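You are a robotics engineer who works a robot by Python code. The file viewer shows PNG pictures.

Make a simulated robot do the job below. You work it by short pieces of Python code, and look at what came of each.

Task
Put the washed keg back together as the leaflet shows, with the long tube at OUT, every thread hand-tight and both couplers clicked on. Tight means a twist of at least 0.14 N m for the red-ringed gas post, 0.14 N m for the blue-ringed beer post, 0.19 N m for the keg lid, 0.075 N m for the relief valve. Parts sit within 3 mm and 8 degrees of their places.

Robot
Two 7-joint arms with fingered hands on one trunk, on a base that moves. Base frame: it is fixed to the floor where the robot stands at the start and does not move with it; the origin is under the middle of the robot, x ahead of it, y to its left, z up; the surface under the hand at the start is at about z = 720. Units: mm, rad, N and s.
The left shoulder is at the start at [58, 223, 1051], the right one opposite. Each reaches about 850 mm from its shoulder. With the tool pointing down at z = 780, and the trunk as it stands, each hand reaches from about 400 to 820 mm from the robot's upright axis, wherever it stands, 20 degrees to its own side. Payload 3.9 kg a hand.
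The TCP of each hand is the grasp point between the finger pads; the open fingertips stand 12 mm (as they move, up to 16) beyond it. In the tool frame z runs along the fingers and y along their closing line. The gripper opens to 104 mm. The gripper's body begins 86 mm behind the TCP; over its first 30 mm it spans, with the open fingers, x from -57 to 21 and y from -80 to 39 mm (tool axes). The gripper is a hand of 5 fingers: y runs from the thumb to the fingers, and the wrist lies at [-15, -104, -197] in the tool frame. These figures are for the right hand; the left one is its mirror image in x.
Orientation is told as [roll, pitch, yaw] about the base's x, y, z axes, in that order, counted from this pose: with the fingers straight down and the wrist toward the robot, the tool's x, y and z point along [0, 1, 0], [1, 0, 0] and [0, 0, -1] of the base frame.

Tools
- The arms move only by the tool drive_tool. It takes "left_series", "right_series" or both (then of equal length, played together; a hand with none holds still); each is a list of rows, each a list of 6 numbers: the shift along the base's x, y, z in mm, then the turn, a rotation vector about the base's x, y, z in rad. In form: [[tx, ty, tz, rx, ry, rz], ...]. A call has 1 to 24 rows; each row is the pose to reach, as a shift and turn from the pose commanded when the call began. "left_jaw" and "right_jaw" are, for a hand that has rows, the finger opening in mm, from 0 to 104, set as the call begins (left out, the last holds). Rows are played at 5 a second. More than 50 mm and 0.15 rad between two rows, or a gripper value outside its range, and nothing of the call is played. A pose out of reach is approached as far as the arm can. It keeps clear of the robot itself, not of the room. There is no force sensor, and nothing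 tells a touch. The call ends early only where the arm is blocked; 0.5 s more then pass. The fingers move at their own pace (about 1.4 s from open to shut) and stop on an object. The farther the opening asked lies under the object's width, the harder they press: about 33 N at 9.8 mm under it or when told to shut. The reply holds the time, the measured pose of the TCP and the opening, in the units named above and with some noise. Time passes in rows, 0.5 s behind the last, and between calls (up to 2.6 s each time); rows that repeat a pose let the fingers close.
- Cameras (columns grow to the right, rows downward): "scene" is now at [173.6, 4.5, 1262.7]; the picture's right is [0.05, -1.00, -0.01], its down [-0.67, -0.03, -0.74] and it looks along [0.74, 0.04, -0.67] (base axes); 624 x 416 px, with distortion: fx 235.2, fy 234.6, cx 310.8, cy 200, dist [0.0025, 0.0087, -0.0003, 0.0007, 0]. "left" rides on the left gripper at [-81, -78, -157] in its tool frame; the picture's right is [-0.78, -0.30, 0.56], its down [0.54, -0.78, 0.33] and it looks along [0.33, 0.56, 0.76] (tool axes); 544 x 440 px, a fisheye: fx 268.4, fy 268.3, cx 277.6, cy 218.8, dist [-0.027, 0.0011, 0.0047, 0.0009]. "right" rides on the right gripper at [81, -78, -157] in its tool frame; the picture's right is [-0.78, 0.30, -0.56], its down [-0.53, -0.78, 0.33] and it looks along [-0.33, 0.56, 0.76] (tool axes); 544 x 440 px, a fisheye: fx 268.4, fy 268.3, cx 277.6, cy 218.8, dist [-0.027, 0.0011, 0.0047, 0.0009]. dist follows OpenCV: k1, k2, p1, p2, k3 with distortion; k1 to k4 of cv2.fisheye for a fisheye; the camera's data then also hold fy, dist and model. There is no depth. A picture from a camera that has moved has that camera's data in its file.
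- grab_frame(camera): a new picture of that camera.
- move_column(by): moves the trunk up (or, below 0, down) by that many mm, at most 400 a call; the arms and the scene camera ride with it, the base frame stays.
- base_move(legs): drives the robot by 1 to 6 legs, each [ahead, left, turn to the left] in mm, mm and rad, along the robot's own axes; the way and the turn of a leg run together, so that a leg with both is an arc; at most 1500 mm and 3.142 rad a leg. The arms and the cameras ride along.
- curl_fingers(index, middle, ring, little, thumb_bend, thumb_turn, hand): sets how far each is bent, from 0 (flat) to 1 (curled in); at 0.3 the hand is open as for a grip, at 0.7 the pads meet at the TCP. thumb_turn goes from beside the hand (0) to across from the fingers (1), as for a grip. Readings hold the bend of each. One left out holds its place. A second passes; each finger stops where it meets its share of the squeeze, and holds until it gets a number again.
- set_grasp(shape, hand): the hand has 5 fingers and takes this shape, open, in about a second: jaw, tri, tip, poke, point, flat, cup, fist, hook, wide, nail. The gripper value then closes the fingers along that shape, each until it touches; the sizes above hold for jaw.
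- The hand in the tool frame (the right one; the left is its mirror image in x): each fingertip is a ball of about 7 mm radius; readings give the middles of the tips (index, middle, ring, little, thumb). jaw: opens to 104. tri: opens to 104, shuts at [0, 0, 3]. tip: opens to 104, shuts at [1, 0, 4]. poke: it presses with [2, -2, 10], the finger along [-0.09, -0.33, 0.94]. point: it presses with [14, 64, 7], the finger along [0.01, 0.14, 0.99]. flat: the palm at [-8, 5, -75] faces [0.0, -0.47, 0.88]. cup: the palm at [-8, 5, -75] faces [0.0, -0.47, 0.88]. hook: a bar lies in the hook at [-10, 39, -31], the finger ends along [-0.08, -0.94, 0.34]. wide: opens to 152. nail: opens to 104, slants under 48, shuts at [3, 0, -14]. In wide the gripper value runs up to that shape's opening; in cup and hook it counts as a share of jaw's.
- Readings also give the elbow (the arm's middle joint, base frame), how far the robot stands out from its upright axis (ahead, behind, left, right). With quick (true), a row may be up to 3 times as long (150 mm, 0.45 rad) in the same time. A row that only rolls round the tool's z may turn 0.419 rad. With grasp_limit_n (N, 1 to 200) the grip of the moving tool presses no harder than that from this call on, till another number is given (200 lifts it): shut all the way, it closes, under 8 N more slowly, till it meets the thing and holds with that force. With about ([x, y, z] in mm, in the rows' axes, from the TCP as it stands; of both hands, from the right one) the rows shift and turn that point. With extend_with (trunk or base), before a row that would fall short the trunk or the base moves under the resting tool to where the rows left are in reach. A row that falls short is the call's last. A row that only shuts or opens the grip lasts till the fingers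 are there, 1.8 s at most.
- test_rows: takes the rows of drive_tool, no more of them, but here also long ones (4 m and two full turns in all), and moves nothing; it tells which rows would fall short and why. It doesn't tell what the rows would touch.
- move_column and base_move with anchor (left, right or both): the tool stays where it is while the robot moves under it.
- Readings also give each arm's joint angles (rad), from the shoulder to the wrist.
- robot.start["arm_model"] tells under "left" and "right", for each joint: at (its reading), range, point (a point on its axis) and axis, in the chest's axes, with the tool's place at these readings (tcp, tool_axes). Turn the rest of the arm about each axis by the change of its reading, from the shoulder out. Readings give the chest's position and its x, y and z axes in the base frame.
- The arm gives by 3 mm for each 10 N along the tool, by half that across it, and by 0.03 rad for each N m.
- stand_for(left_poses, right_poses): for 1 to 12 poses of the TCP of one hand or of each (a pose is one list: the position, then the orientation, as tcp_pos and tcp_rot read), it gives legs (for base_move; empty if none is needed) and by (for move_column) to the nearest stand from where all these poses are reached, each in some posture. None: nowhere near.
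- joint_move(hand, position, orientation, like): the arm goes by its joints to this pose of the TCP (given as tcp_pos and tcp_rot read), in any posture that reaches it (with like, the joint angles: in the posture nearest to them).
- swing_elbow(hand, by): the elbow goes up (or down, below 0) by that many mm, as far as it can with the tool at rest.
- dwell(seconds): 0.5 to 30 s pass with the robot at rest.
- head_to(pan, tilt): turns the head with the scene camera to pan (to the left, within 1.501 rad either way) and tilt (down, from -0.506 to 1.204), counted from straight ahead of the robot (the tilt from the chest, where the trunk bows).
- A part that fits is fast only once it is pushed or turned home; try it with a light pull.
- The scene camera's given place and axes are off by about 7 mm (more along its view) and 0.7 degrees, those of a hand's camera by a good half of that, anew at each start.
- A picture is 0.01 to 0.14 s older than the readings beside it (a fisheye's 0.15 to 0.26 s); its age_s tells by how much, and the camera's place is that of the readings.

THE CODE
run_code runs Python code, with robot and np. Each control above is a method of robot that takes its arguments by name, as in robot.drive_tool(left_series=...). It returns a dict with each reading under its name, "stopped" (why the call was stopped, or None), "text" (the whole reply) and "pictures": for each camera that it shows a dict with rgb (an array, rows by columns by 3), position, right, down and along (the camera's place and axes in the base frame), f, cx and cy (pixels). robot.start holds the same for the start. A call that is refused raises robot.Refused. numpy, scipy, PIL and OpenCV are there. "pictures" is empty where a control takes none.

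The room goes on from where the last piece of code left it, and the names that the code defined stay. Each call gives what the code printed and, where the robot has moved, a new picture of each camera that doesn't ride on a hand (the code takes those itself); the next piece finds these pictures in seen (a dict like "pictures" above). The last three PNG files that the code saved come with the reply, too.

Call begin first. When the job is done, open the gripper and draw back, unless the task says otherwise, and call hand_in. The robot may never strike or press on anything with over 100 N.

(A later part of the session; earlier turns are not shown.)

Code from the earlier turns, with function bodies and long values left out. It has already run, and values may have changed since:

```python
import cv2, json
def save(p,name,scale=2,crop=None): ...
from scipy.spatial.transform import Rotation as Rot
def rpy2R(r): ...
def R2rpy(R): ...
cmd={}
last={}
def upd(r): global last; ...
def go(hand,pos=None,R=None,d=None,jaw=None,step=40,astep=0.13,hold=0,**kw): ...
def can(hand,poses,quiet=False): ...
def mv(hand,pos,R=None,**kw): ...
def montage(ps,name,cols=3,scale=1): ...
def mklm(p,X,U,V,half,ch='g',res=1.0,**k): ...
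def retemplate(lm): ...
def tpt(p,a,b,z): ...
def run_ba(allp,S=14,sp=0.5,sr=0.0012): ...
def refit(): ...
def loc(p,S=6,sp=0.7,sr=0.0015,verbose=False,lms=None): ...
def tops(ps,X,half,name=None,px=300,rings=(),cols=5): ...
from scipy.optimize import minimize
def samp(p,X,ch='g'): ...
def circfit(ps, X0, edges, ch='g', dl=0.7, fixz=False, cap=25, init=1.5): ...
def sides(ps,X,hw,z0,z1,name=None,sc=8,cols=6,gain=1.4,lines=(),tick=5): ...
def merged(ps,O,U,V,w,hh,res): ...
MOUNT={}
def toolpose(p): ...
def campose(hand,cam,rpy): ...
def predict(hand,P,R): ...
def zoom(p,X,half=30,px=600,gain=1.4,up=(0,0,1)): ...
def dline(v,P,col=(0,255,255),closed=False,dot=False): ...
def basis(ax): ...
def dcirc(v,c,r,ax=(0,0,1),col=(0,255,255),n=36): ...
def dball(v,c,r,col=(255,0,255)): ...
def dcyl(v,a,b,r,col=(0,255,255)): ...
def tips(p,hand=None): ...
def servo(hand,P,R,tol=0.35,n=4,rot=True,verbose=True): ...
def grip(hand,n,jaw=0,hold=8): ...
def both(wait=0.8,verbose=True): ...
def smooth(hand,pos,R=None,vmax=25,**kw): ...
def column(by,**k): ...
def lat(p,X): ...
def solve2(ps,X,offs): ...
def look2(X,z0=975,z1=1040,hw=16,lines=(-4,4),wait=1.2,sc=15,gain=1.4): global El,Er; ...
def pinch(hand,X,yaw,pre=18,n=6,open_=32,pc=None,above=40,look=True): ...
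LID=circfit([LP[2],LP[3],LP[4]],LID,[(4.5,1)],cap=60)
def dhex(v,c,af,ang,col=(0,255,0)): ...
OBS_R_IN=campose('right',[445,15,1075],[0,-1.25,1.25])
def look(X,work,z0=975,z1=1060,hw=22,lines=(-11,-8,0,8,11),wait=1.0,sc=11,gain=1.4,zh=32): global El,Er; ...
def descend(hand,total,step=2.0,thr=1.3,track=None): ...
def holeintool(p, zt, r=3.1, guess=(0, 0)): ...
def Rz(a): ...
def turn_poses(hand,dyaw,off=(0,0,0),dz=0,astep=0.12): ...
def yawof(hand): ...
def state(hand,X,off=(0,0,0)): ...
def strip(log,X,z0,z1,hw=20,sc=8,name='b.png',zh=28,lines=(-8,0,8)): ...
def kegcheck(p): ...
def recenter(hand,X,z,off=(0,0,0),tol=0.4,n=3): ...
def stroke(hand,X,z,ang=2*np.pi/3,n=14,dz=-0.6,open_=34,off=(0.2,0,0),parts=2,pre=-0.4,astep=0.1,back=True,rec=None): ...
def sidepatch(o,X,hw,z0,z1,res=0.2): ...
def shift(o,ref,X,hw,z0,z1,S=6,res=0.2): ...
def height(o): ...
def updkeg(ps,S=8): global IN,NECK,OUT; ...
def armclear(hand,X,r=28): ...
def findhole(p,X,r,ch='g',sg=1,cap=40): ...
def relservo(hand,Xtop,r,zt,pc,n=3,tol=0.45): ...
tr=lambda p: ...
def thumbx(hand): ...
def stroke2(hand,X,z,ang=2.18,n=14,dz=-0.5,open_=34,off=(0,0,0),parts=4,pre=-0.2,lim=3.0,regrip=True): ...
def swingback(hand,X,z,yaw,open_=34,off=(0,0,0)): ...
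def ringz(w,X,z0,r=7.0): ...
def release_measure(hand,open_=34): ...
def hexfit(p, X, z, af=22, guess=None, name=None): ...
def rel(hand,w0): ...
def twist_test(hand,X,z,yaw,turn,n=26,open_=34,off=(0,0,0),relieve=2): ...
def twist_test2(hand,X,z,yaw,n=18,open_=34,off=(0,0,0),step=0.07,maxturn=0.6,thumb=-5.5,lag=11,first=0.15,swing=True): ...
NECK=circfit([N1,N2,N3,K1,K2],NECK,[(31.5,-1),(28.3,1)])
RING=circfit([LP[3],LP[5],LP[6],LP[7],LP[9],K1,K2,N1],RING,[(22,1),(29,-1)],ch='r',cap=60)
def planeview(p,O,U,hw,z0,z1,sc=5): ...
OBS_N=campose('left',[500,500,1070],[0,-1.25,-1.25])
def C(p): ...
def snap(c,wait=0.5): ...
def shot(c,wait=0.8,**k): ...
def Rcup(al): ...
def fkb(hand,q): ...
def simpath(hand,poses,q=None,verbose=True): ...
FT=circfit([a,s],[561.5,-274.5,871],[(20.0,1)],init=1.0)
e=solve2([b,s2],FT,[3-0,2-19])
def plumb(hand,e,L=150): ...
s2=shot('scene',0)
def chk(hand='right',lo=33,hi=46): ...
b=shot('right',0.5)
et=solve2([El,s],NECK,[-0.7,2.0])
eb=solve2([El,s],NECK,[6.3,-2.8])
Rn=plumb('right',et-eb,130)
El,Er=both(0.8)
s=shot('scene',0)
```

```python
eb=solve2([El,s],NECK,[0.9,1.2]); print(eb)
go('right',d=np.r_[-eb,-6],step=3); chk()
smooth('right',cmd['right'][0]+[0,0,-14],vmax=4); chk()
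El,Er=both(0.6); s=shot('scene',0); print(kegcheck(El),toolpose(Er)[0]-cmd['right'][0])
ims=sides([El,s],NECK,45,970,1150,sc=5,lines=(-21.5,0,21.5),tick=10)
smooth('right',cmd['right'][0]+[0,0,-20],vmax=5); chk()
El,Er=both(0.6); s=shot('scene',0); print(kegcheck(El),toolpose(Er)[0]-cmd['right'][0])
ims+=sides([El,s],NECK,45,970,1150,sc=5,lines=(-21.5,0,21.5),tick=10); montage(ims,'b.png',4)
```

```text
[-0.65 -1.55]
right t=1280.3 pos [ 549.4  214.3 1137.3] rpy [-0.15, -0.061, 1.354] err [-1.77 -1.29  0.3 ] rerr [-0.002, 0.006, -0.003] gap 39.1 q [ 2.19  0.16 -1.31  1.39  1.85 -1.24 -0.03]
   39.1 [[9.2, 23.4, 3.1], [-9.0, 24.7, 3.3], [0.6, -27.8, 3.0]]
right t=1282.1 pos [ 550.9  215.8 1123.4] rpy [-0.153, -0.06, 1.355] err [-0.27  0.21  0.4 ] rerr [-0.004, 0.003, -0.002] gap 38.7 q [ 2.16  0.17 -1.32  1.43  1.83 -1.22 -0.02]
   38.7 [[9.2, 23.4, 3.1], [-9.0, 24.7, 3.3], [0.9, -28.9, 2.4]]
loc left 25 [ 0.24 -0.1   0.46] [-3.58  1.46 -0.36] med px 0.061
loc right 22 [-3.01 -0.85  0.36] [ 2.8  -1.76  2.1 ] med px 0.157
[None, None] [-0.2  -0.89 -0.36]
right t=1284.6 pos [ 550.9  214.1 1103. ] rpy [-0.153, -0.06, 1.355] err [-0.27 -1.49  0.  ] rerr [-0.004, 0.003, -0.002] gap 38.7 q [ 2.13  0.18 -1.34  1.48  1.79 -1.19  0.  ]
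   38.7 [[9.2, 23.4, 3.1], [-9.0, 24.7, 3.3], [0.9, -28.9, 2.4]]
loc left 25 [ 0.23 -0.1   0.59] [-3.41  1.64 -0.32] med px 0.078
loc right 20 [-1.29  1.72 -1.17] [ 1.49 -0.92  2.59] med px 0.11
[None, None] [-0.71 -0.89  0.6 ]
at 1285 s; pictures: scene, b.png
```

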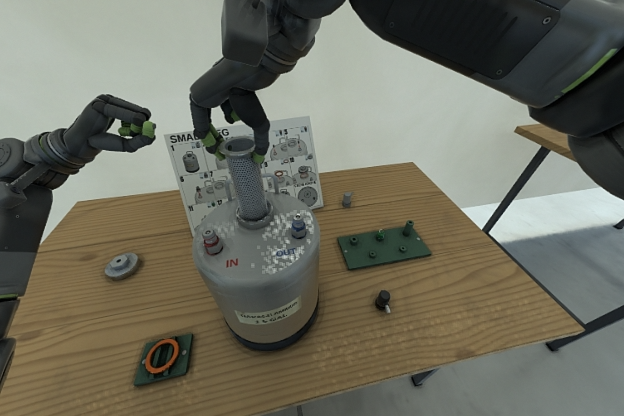

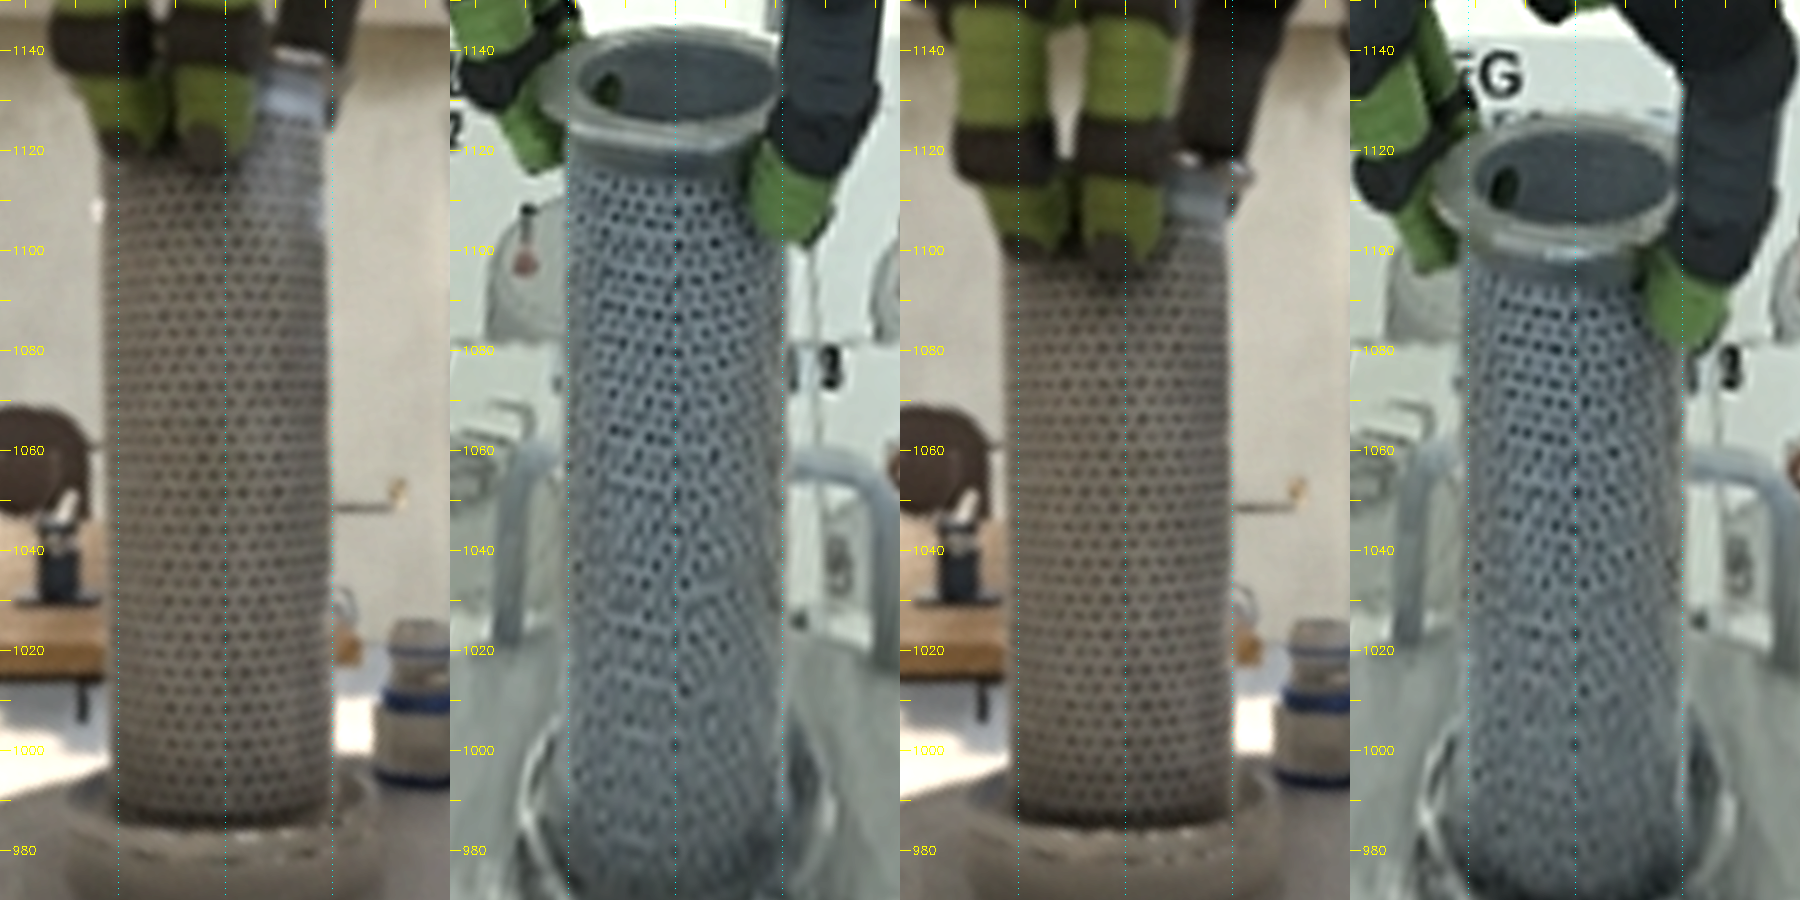

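```python
eb=solve2([El,s],NECK,[-1.3,-0.2]); print(eb, cmd['right'][1])
smooth('right',cmd['right'][0]+np.r_[-eb,-40],vmax=6); chk()
El,Er=both(0.6,False); print(toolpose(Er)[0]-cmd['right'][0])
smooth('right',cmd['right'][0]+[0,0,-38],vmax=6); chk()
El,Er=both(0.6); s=shot('scene',0); print(toolpose(Er)[0]-cmd['right'][0], tips(Er)-NECK)
sides([El,s],NECK,90,965,1090,'b.png',sc=5,cols=2,lines=(-21.5,0,21.5),tick=10)
```

```text
[1.2  0.69] [[-0.96  0.21  0.16]
 [ 0.22  0.98  0.03]
 [-0.15  0.06 -0.99]]
right t=1287.8 pos [ 548.8  214.8 1064.1] rpy [-0.155, -0.063, 1.356] err [-1.17 -0.1   1.1 ] rerr [-0.001, 0.001, -0.001] gap 38.5 q [ 2.08  0.22 -1.39  1.57  1.74 -1.11  0.05]
   38.5 [[9.2, 23.4, 3.1], [-9.0, 24.7, 3.3], [-0.4, -27.9, 3.3]]
[-0.69 -0.39  0.32]
right t=1290.8 pos [ 548.9  215.4 1025. ] rpy [-0.153, -0.063, 1.356] err [-1.07  0.5   0.  ] rerr [-0.001, 0.003, -0.001] gap 38.5 q [ 2.02  0.23 -1.43  1.64  1.66 -1.06  0.09]
   38.5 [[8.0, 22.9, 2.7], [-9.0, 24.7, 3.3], [-0.4, -27.9, 3.3]]
loc left 25 [ 0.2 -0.1  0.5] [-3.51  1.51 -0.31] med px 0.078
loc right 18 [-2.4  -0.3  -0.18] [ 1.38 -0.05  1.71] med px 0.111
[-1.46 -0.72  0.5 ] [[ -5.43  26.06  30.77]
 [ 11.43  24.1   32.92]
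 [  8.89 -10.23 101.72]
 [ 19.83 -13.1  109.04]
 [ -8.   -25.3   28.14]]
at 1291 s; pictures: scene, b.png
```

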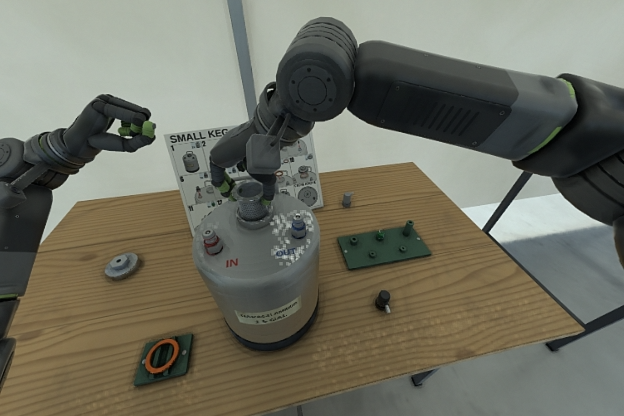

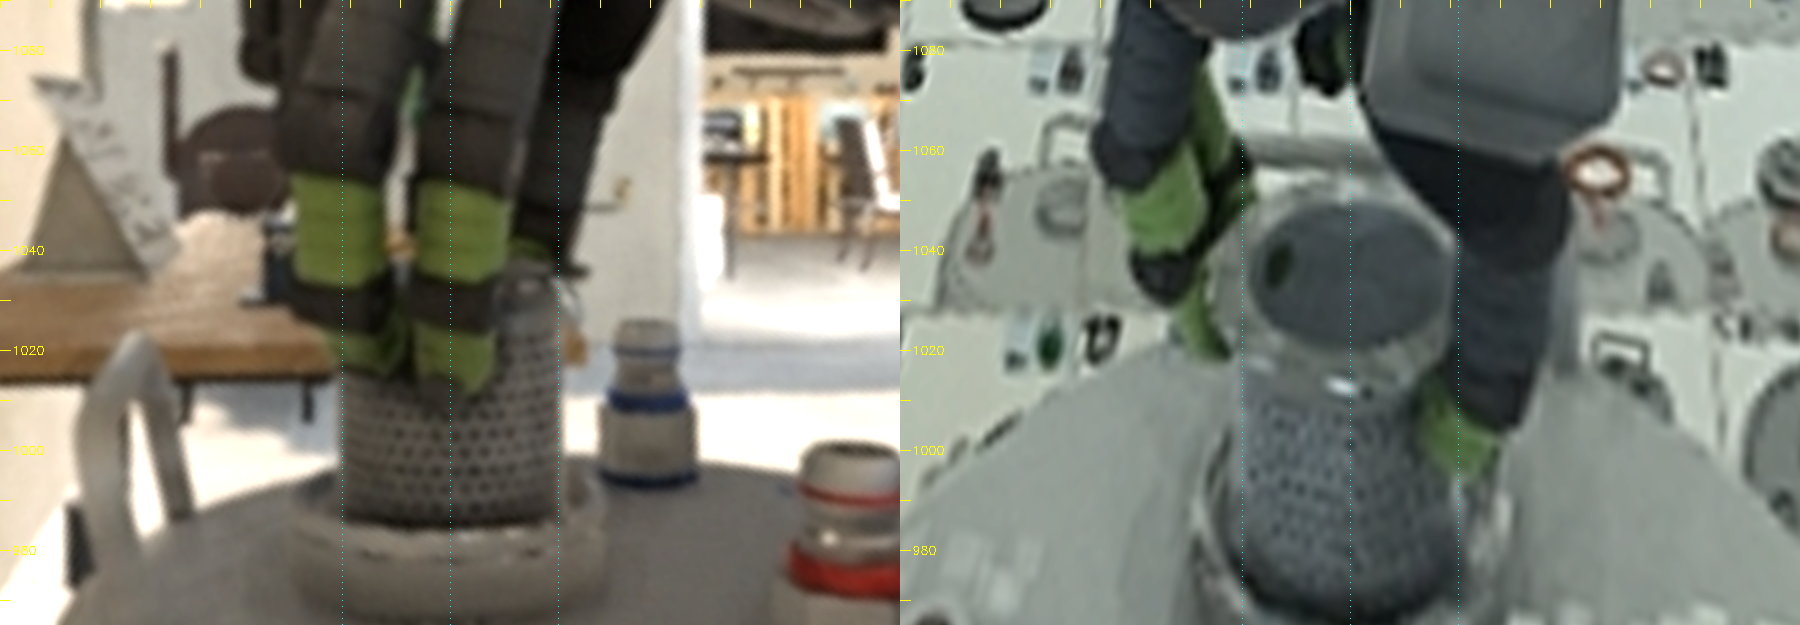

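```python
smooth('right',cmd['right'][0]+[0,0,-18.5],vmax=4); chk()
ims=[]
for j in (None,41,45,49,53,58,66):
    if j: go('right',jaw=j,hold=2,verbose=False)
    El=shot('left',0.5); ims+=sides([El],NECK,45,970,1035,sc=5,tick=10); print(j,last['right_finger_gap'])
montage(ims,'b.png',4)
Er=shot('right',0); montage([zoom(Er,NECK,55,800)],'a.png',1)
```

```text
right t=1293.4 pos [ 548.8  214.6 1005.7] rpy [-0.153, -0.063, 1.356] err [-1.17 -0.3  -0.8 ] rerr [-0.001, 0.003, -0.001] gap 38.5 q [ 1.99  0.24 -1.45  1.67  1.62 -1.03  0.11]
   38.5 [[8.0, 22.9, 2.7], [-9.0, 24.7, 3.3], [-0.4, -27.9, 3.3]]
None 38.5
41 41.0
45 45.0
49 49.0
53 53.5
58 57.0
66 65.3
at 1303 s; pictures: scene, b.png, a.png
```

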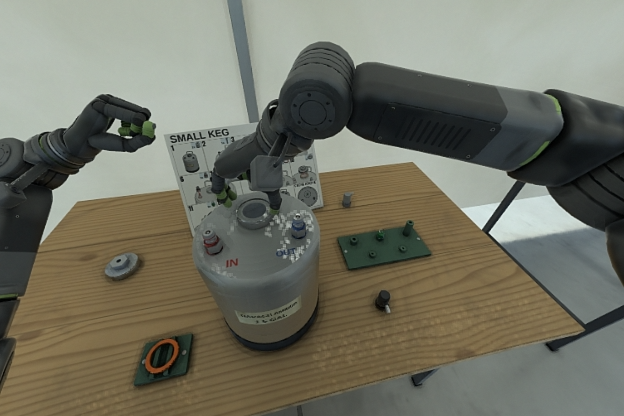

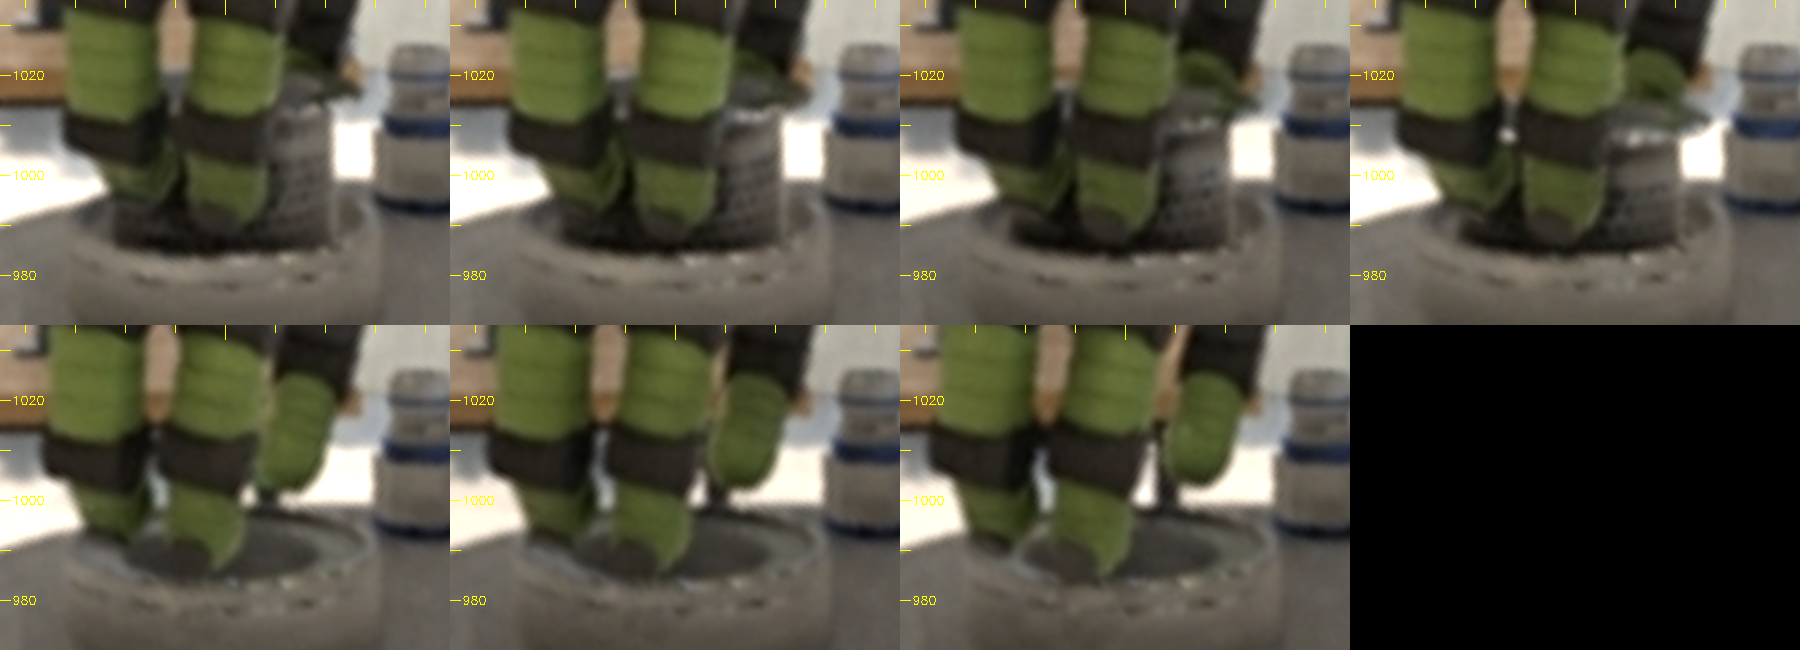

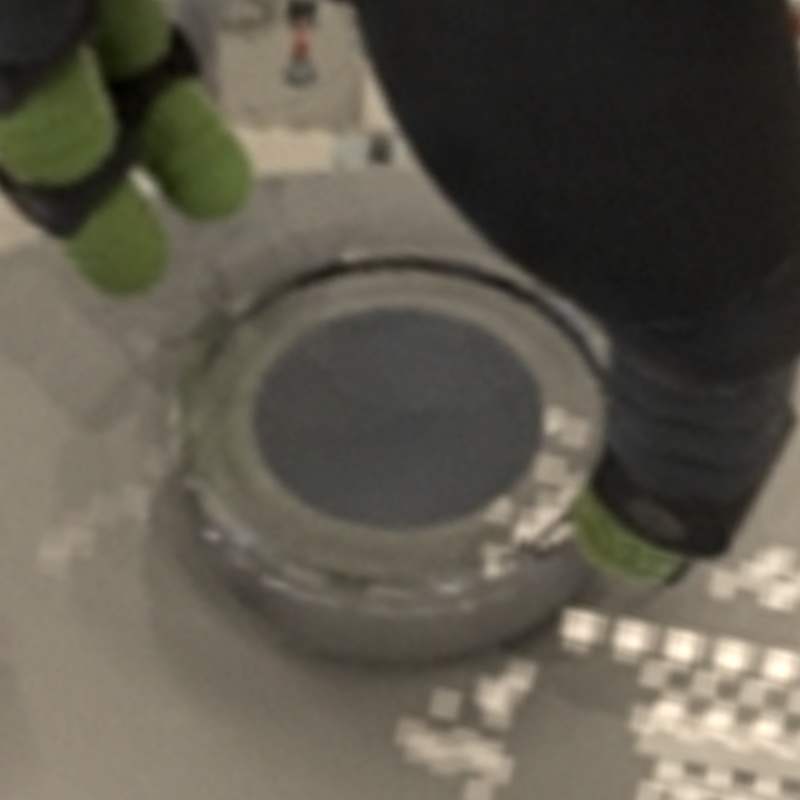

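```python
smooth('right',cmd['right'][0]+[0,0,45],vmax=12)
smooth('right',[548,190,1060],[0,0,1.35],vmax=20)
El,Er=both(0.6); s=shot('scene',0)
F=circfit([El,Er,s],[NECK[0],NECK[1],990],[(20.0,1)],init=1.0)
print(kegcheck(Er),kegcheck(s))
montage([zoom(El,NECK,45,600),zoom(Er,NECK,45,600),zoom(s,NECK,45,600)],'a.png',3)
tops([El,Er,s],F,40,'b.png',px=600,rings=(20,27.9),cols=3)
```

```text
right t=1305.2 pos [ 548.   214.5 1050.6] rpy [-0.153, -0.063, 1.356] err [-1.97 -0.4  -0.9 ] rerr [-0.001, 0.003, -0.001] gap 65.3 q [ 2.08  0.22 -1.42  1.6   1.73 -1.08  0.06]
right t=1306.4 pos [ 547.3  189.5 1060.3] rpy [0.002, 0.002, 1.352] err [-0.7 -0.5  0.3] rerr [-0.002, 0.002, 0.002] gap 65.3 q [ 2.06  0.24 -1.37  1.49  1.9  -1.22 -0.02]
loc left 25 [ 0.22 -0.11  0.46] [-3.44  1.57 -0.32] med px 0.077
loc right 16 [-2.42  1.24 -1.25] [ 2.73 -1.76  2.98] med px 0.144
circ [552.   212.69 989.65  20.19] score 0.626
[[0.5, 0.2], [0.5, 0.1]] [[0.4, -0.4], [0.6, -0.3]]
at 1307 s; pictures: scene, a.png, b.png
```

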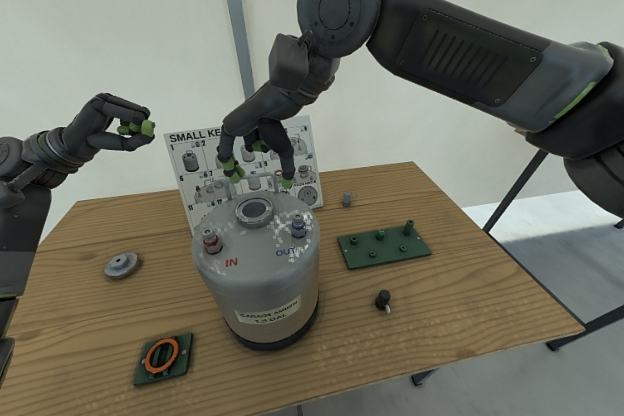

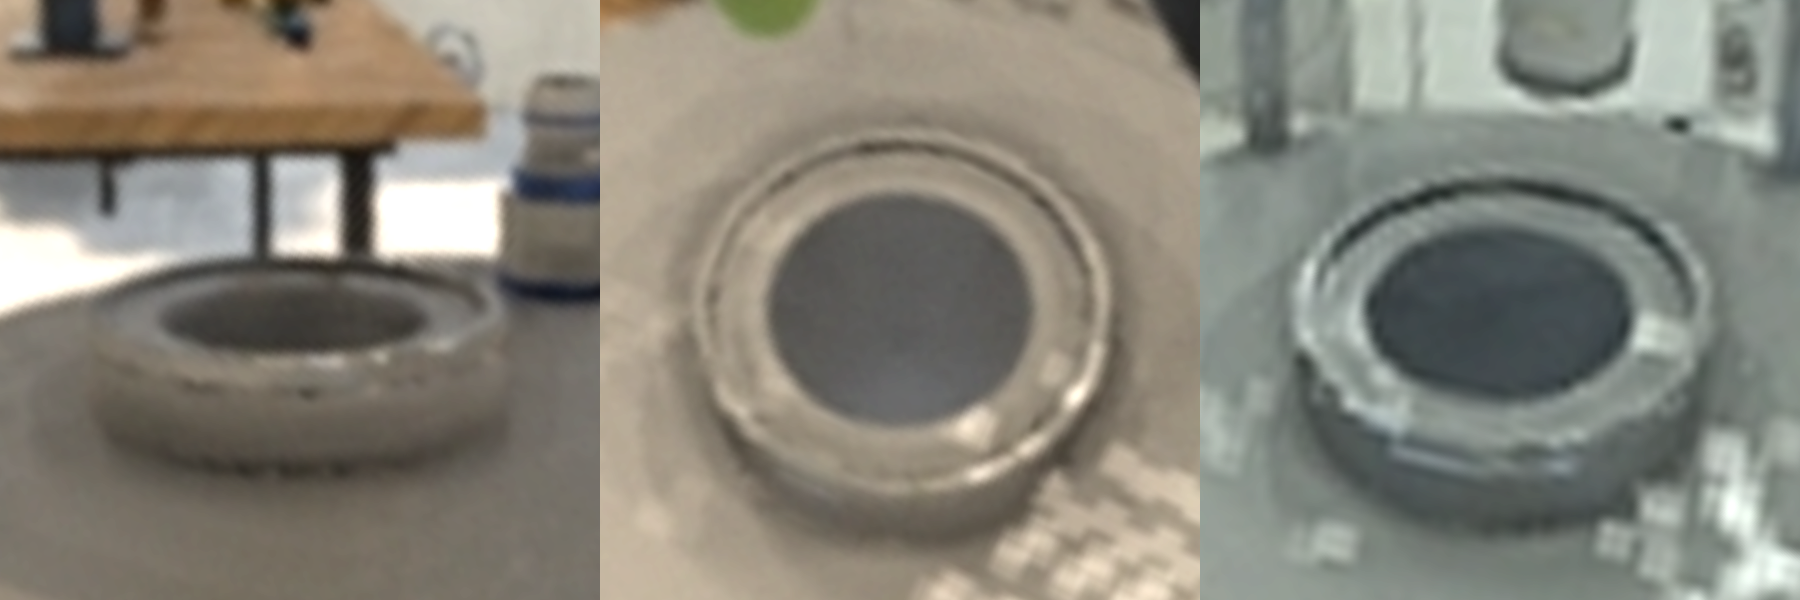

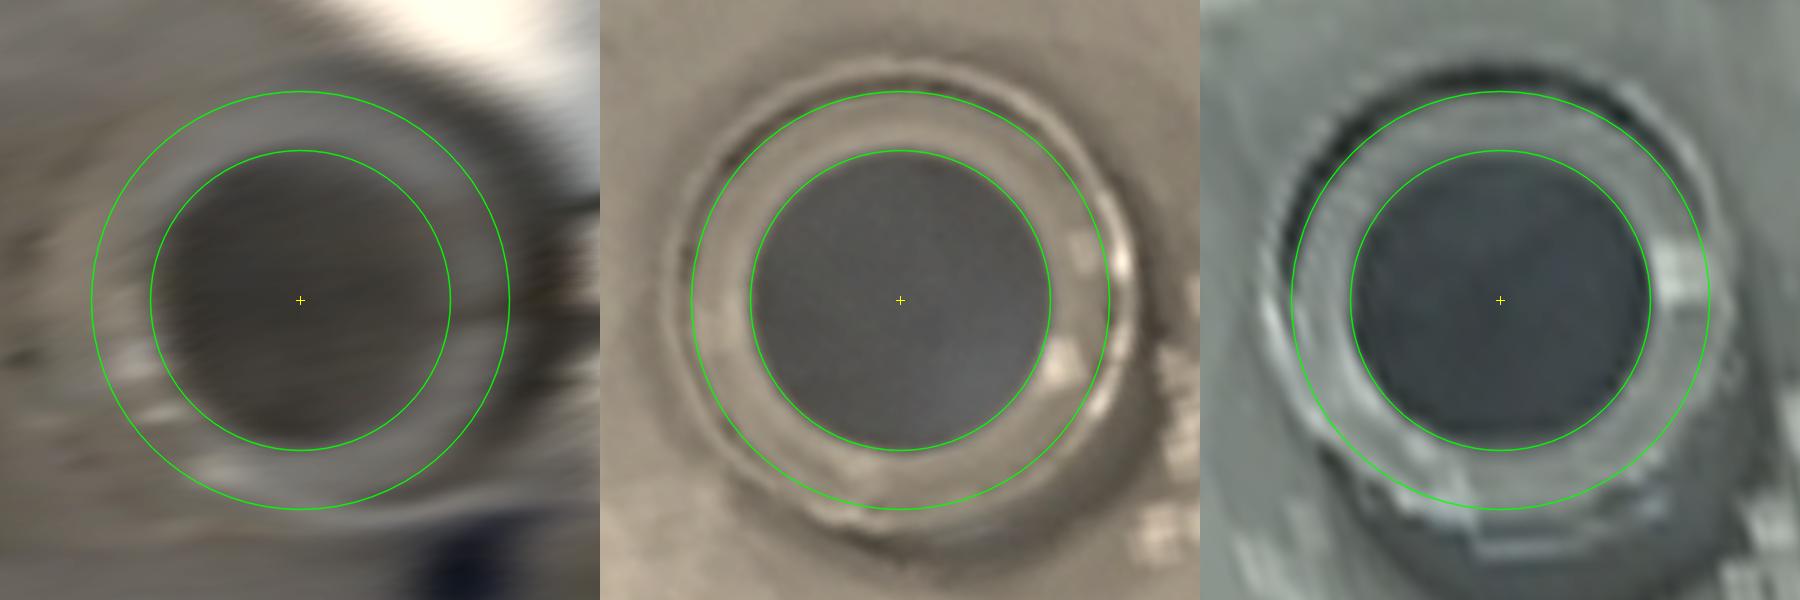

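```python
import os; print([f for f in os.listdir('.') if f.endswith('.png')], os.getcwd())
print(RING,LID)
for y in (0.9,0.24,-0.5,-1.0,-1.33,-1.8):
    print(y, can('left',[([450,420,1080],[0,0,y]),([RING[0],RING[1],850],[0,0,y]),([RING[0],RING[1],744],[0,0,y])],quiet=True), can('left',[([450,420,1080],[0,0,y]),([NECK[0],NECK[1],1060],[0,0,y]),([NECK[0],NECK[1],1000],[0,0,y])],quiet=True))
montage([zoom(s,RING,60,700)],'a.png',1)
```

```text
['m2.png', 'a.png', 'c.png', 'scene.png', 'v.png', 'left.png', 'm.png', 'b.png', 'right.png'] /workdir/runs/start0
[394.28 395.78 742.  ] [591.65 613.87 754.15]
0.9 False False
0.24 False True
-0.5 False True
-1.0 True True
-1.33 True True
-1.8 True True
at 1307 s; pictures: scene, a.png
```

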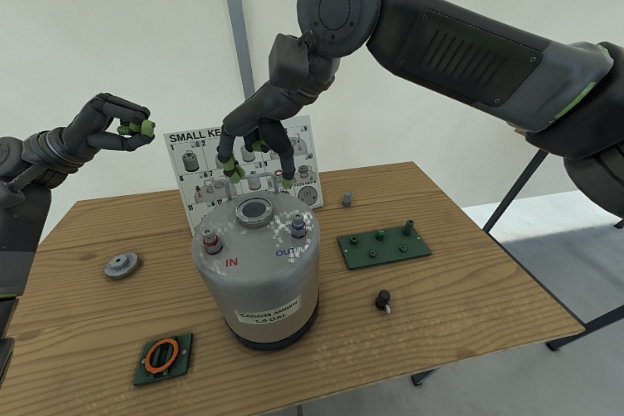

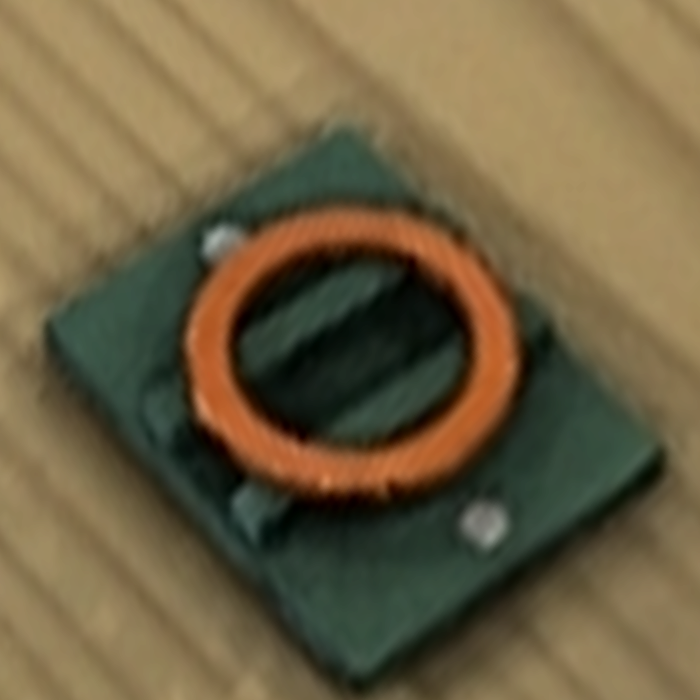

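```python
print(OBS_R_IN,OBS_N)
print(R2rpy(OBS_R_IN[1]) if np.shape(OBS_R_IN[1])==(3,3) else '')
for nm,o in (('R_IN',OBS_R_IN),('N',OBS_N)):
    hd='right' if nm=='R_IN' else 'left'
    Rr=o[1] if np.shape(o[1])==(3,3) else rpy2R(o[1]); print(nm,'cam',np.array(o[0])+Rr@MOUNT[hd][0], 'along',(Rr@MOUNT[hd][1])[:,2])
for cam,rpy in (([500,0,1035],[0,-1.25,1.1]),([520,10,1035],[0,-1.25,1.25]),([480,20,1035],[0,-1.25,0.9])):
    Pq,Rq=campose('right',cam,rpy); print(Pq,(Rq@MOUNT['right'][1])[:,2],can('right',[([548,60,1100],rpy2R([0,0,1.35])),(Pq,Rq)],quiet=True))
```

```text
(array([ 573.92,  157.61, 1097.03]), array([[-0.95,  0.1 ,  0.3 ],
       [ 0.32,  0.3 ,  0.9 ],
       [ 0.  ,  0.95, -0.32]])) (array([ 625.  ,  364.42, 1093.35]), array([[ 0.95,  0.1 ,  0.3 ],
       [ 0.32, -0.3 , -0.9 ],
       [-0.  ,  0.95, -0.32]]))
[-0.   -1.25  1.25]
R_IN cam [ 445.   15. 1075.] along [0.59 0.75 0.29]
N cam [ 500.  500. 1070.] along [ 0.59 -0.75  0.28]
[ 648.78  121.75 1057.03] [0.7  0.66 0.29] True
[ 648.92  152.61 1057.03] [0.59 0.75 0.29] True
[ 650.01  109.76 1057.03] [0.81 0.5  0.29] True
at 1307 s; pictures: scene
```

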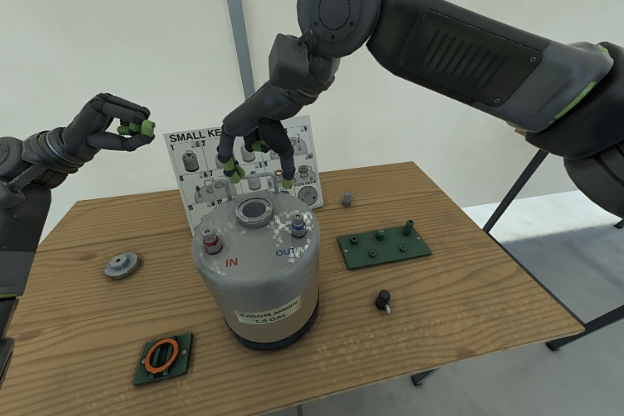

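```python
OBS_RN=campose('right',[500,-70,1055],[0,-1.25,1.25]); print(OBS_RN[0])
mv('right',[560,60,1100],[0,0,1.35],step=30)
upd(robot.set_grasp(shape='fist',hand='right'))
mv('right',OBS_RN[0],OBS_RN[1],step=30)
mv('left',[500,450,1080],[0,0,-1.33],step=30)
upd(robot.set_grasp(shape='tri',hand='left'))
mv('left',[RING[0],RING[1]+30,950],[0,0,-1.33],step=30,jaw=76)
mv('left',[RING[0],RING[1],800],[0,0,-1.33],step=25)
El,Er=both(0.8); s=shot('scene',0); save(El,'a.png',2); save(Er,'b.png',2)
```

```text
[ 628.92   72.61 1077.03]
right t=1308.5 pos [ 558.3   58.3 1101.5] rpy [0.0, 0.0, 1.35] err [-1.7 -1.7  1.5] rerr [0.0, 0.0, 0.0] gap 65.3 q [ 2.05  0.53 -1.26  1.56  2.   -1.4  -0.19]
right t=1312.7 pos [ 627.5   72.7 1077.8] rpy [0.012, -1.253, 1.238] err [-1.42  0.09  0.77] rerr [0.004, 0.003, -0.001] gap 0.1 q [ 1.03  0.61 -0.62  1.79  2.28 -0.48 -1.02]
left t=1315.7 pos [ 500.1  450.3 1079.3] rpy [-0.001, 0.001, -1.327] err [ 0.1  0.3 -0.7] rerr [0.001, 0.001, 0.003] gap 0.0 q [ 1.62  1.16 -0.64  1.57  2.06 -1.94 -0.64]
left t=1319.0 pos [396.1 427.2 951.6] rpy [-0.001, 0.001, -1.327] err [1.82 1.42 1.6 ] rerr [0.001, 0.001, 0.003] gap 75.0 q [ 1.25  1.78 -0.83  2.15  2.31 -1.34 -0.92]
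left t=1320.8 pos [394.1 397.5 799.4] rpy [-0.003, 0.001, -1.327] err [-0.18  1.72 -0.6 ] rerr [0.0, 0.003, 0.003] gap 75.0 q [ 1.02  1.72 -1.15  2.25  2.04 -0.88 -1.04]
loc left 18 [-1.9   0.23  0.31] [-1.78  0.07  2.64] med px 0.065
loc right 41 [-0.69  3.38  1.64] [-0.16  0.6   0.57] med px 0.087
at 1322 s; pictures: scene, a.png, b.png
```

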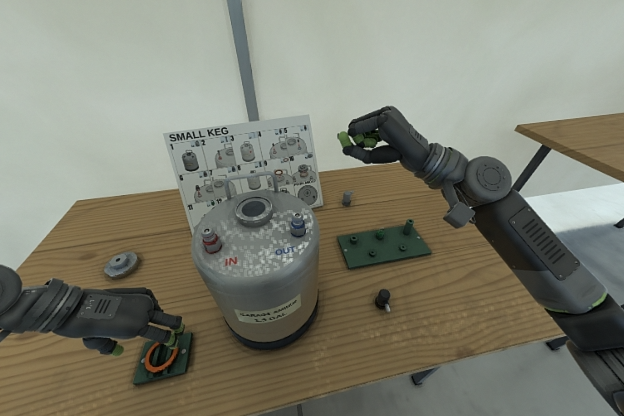

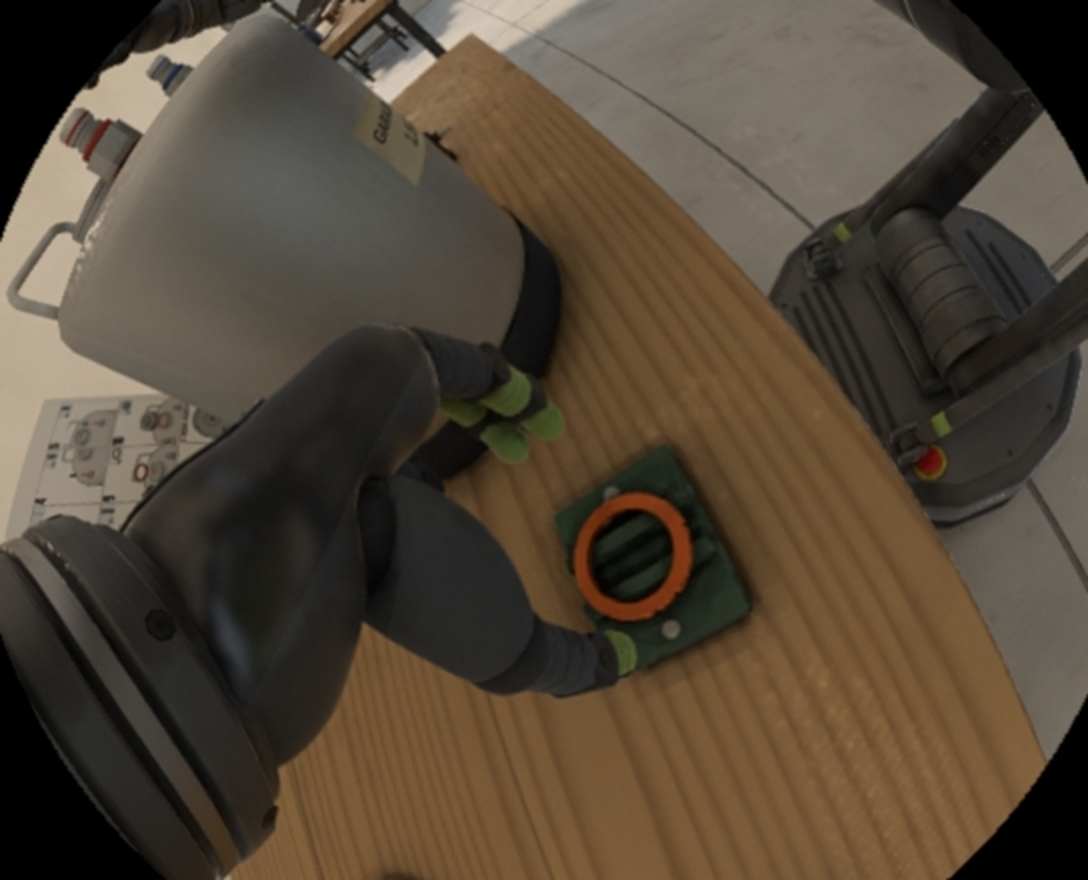

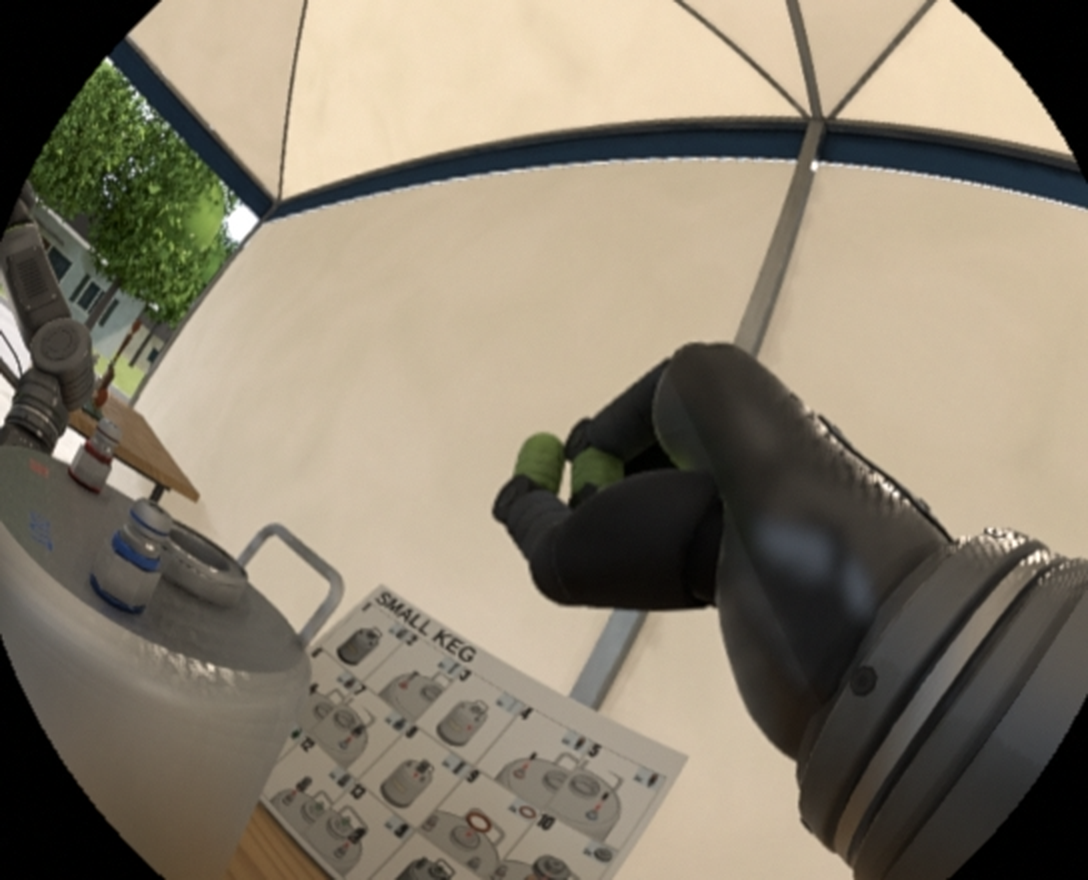

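```python
def ringfit(ps,X0,R0_=28.3,r0=21.5,t0=3.5,fixz=False,ch='o'):
    # silhouette of a flat ring: top annulus at z, side wall down to z-t
    a=np.linspace(0,2*np.pi,72,endpoint=False); D=np.c_[np.cos(a),np.sin(a),0*a]
    for p in ps:
        if '_co' not in p:
            from scipy.ndimage import spline_filter
            im=p['rgb'].astype(float); p['_co']=spline_filter(cv2.GaussianBlur(im[...,0]-0.5*im[...,1]-0.5*im[...,2],(0,0),0.5),3)
    def f(x):
        X=x[:3].copy(); 
        if fixz: X[2]=X0[2]
        Ro,ri,t=x[3:]; tot=0
        for p in ps:
            near=((p['position']-X)[:2]@D[:,:2].T)>0
            Co=X+D*Ro-np.outer(near,[0,0,t]); Ci=X+D*ri-np.outer(~near,[0,0,t])
            tot+=np.tanh((samp(p,Co-D*.8,'o')-samp(p,Co+D*.8,'o'))/60).mean()+np.tanh((samp(p,Ci+D*.8,'o')-samp(p,Ci-D*.8,'o'))/60).mean()
        return -tot/len(ps)/2
    x0=np.r_[X0,R0_,r0,t0]
    o=minimize(f,x0,method='Nelder-Mead',options=dict(initial_simplex=np.vstack([x0,x0+np.diag([1.5,1.5,1.5,.6,.6,1])]),xatol=.02,fatol=1e-5,maxiter=1500))
    if fixz: o.x[2]=X0[2]
    print('ring',o.x,round(-o.fun,3)); return o.x
x=ringfit([El,s],RING); x=ringfit([El],RING); 
ims=[]
for p_ in (El,s):
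    v=zoom(p_,RING,50,800); dcirc(v,x[:3],x[3]); dcirc(v,x[:3],x[4]); ims.append(v)
montage(ims,'a.png',2)
```

```text
ring [394.21 395.79 743.27  28.4   20.79   0.6 ] 0.393
ring [319.9  439.7  910.4    5.75   4.14   0.03] 0.881
at 1322 s; pictures: a.png
```

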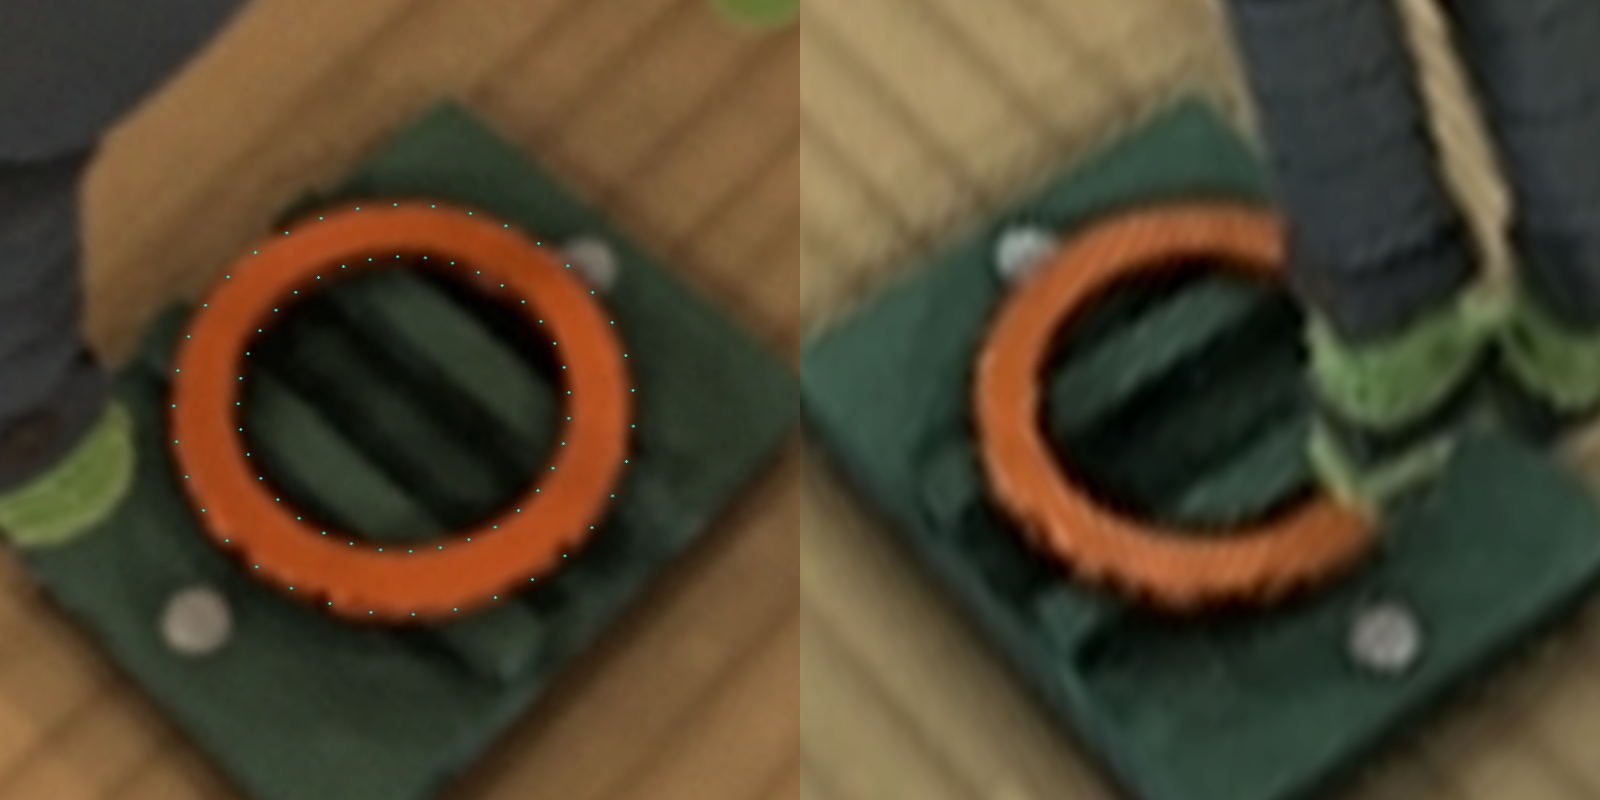

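```python
RING=np.array([394.2,395.8,743.2])
Rg=rpy2R([0,0,-1.33]); pc=np.array([-0.2,-0.7,3.7]); Pg=np.r_[RING[:2],739.3]-Rg@pc
mv('left',Pg+[0,0,25],Rg,step=12,jaw=70,verbose=False)
a=servo('left',Pg+[0,0,25],Rg,tol=0.5,n=2)
go('left',d=[0,0,-25],step=6)
a=servo('left',Pg,Rg,tol=0.4,n=3,rot=False)
go('left',jaw=61,hold=3,verbose=False)
a=shot('left'); s=shot('scene',0); print(tips(a)[[0,1,4]]-RING); x=ringfit([a],RING,fixz=True)
montage([zoom(a,RING,55,800),zoom(s,RING,55,800)],'a.png',2)
```

```text
servo 0 nlm 20 e [ 0.68 -0.61 -1.69] er [ 1.88 -1.34 -2.93]
servo 1 nlm 20 e [-0.24 -0.29  0.48] er [ 1.95 -1.46 -3.  ]
servo 2 nlm 20 e [-0.15  0.09  0.88] er [1.91 6.72 5.3 ]
left t=1326.5 pos [395.3 395.7 742.2] rpy [0.006, 0.0, -1.337] err [0.3  1.43 0.42] rerr [-0.002, -0.003, -0.001] gap 70.4 q [ 0.93  1.65 -1.24  2.19  1.95 -0.75 -1.11]
servo 0 nlm 18 e [-0.37  0.72  0.04] er [1.86 6.03 6.33]
servo 1 nlm 18 e [-0.4   0.02  0.79] er [2.   6.78 6.23]
servo 2 nlm 18 e [-0.05 -0.11  0.43] er [2.73 7.63 6.14]
servo 3 nlm 18 e [ 0.76  0.13 -0.9 ] er [2.32 6.34 6.04]
[[  0.4  -37.46  -3.59]
 [ 17.74 -33.37  -4.57]
 [ -9.9   37.89  -2.54]]
ring [394.32 395.78 743.2   28.2   20.7    1.87] 0.421
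at 1332 s; pictures: scene, a.png
```

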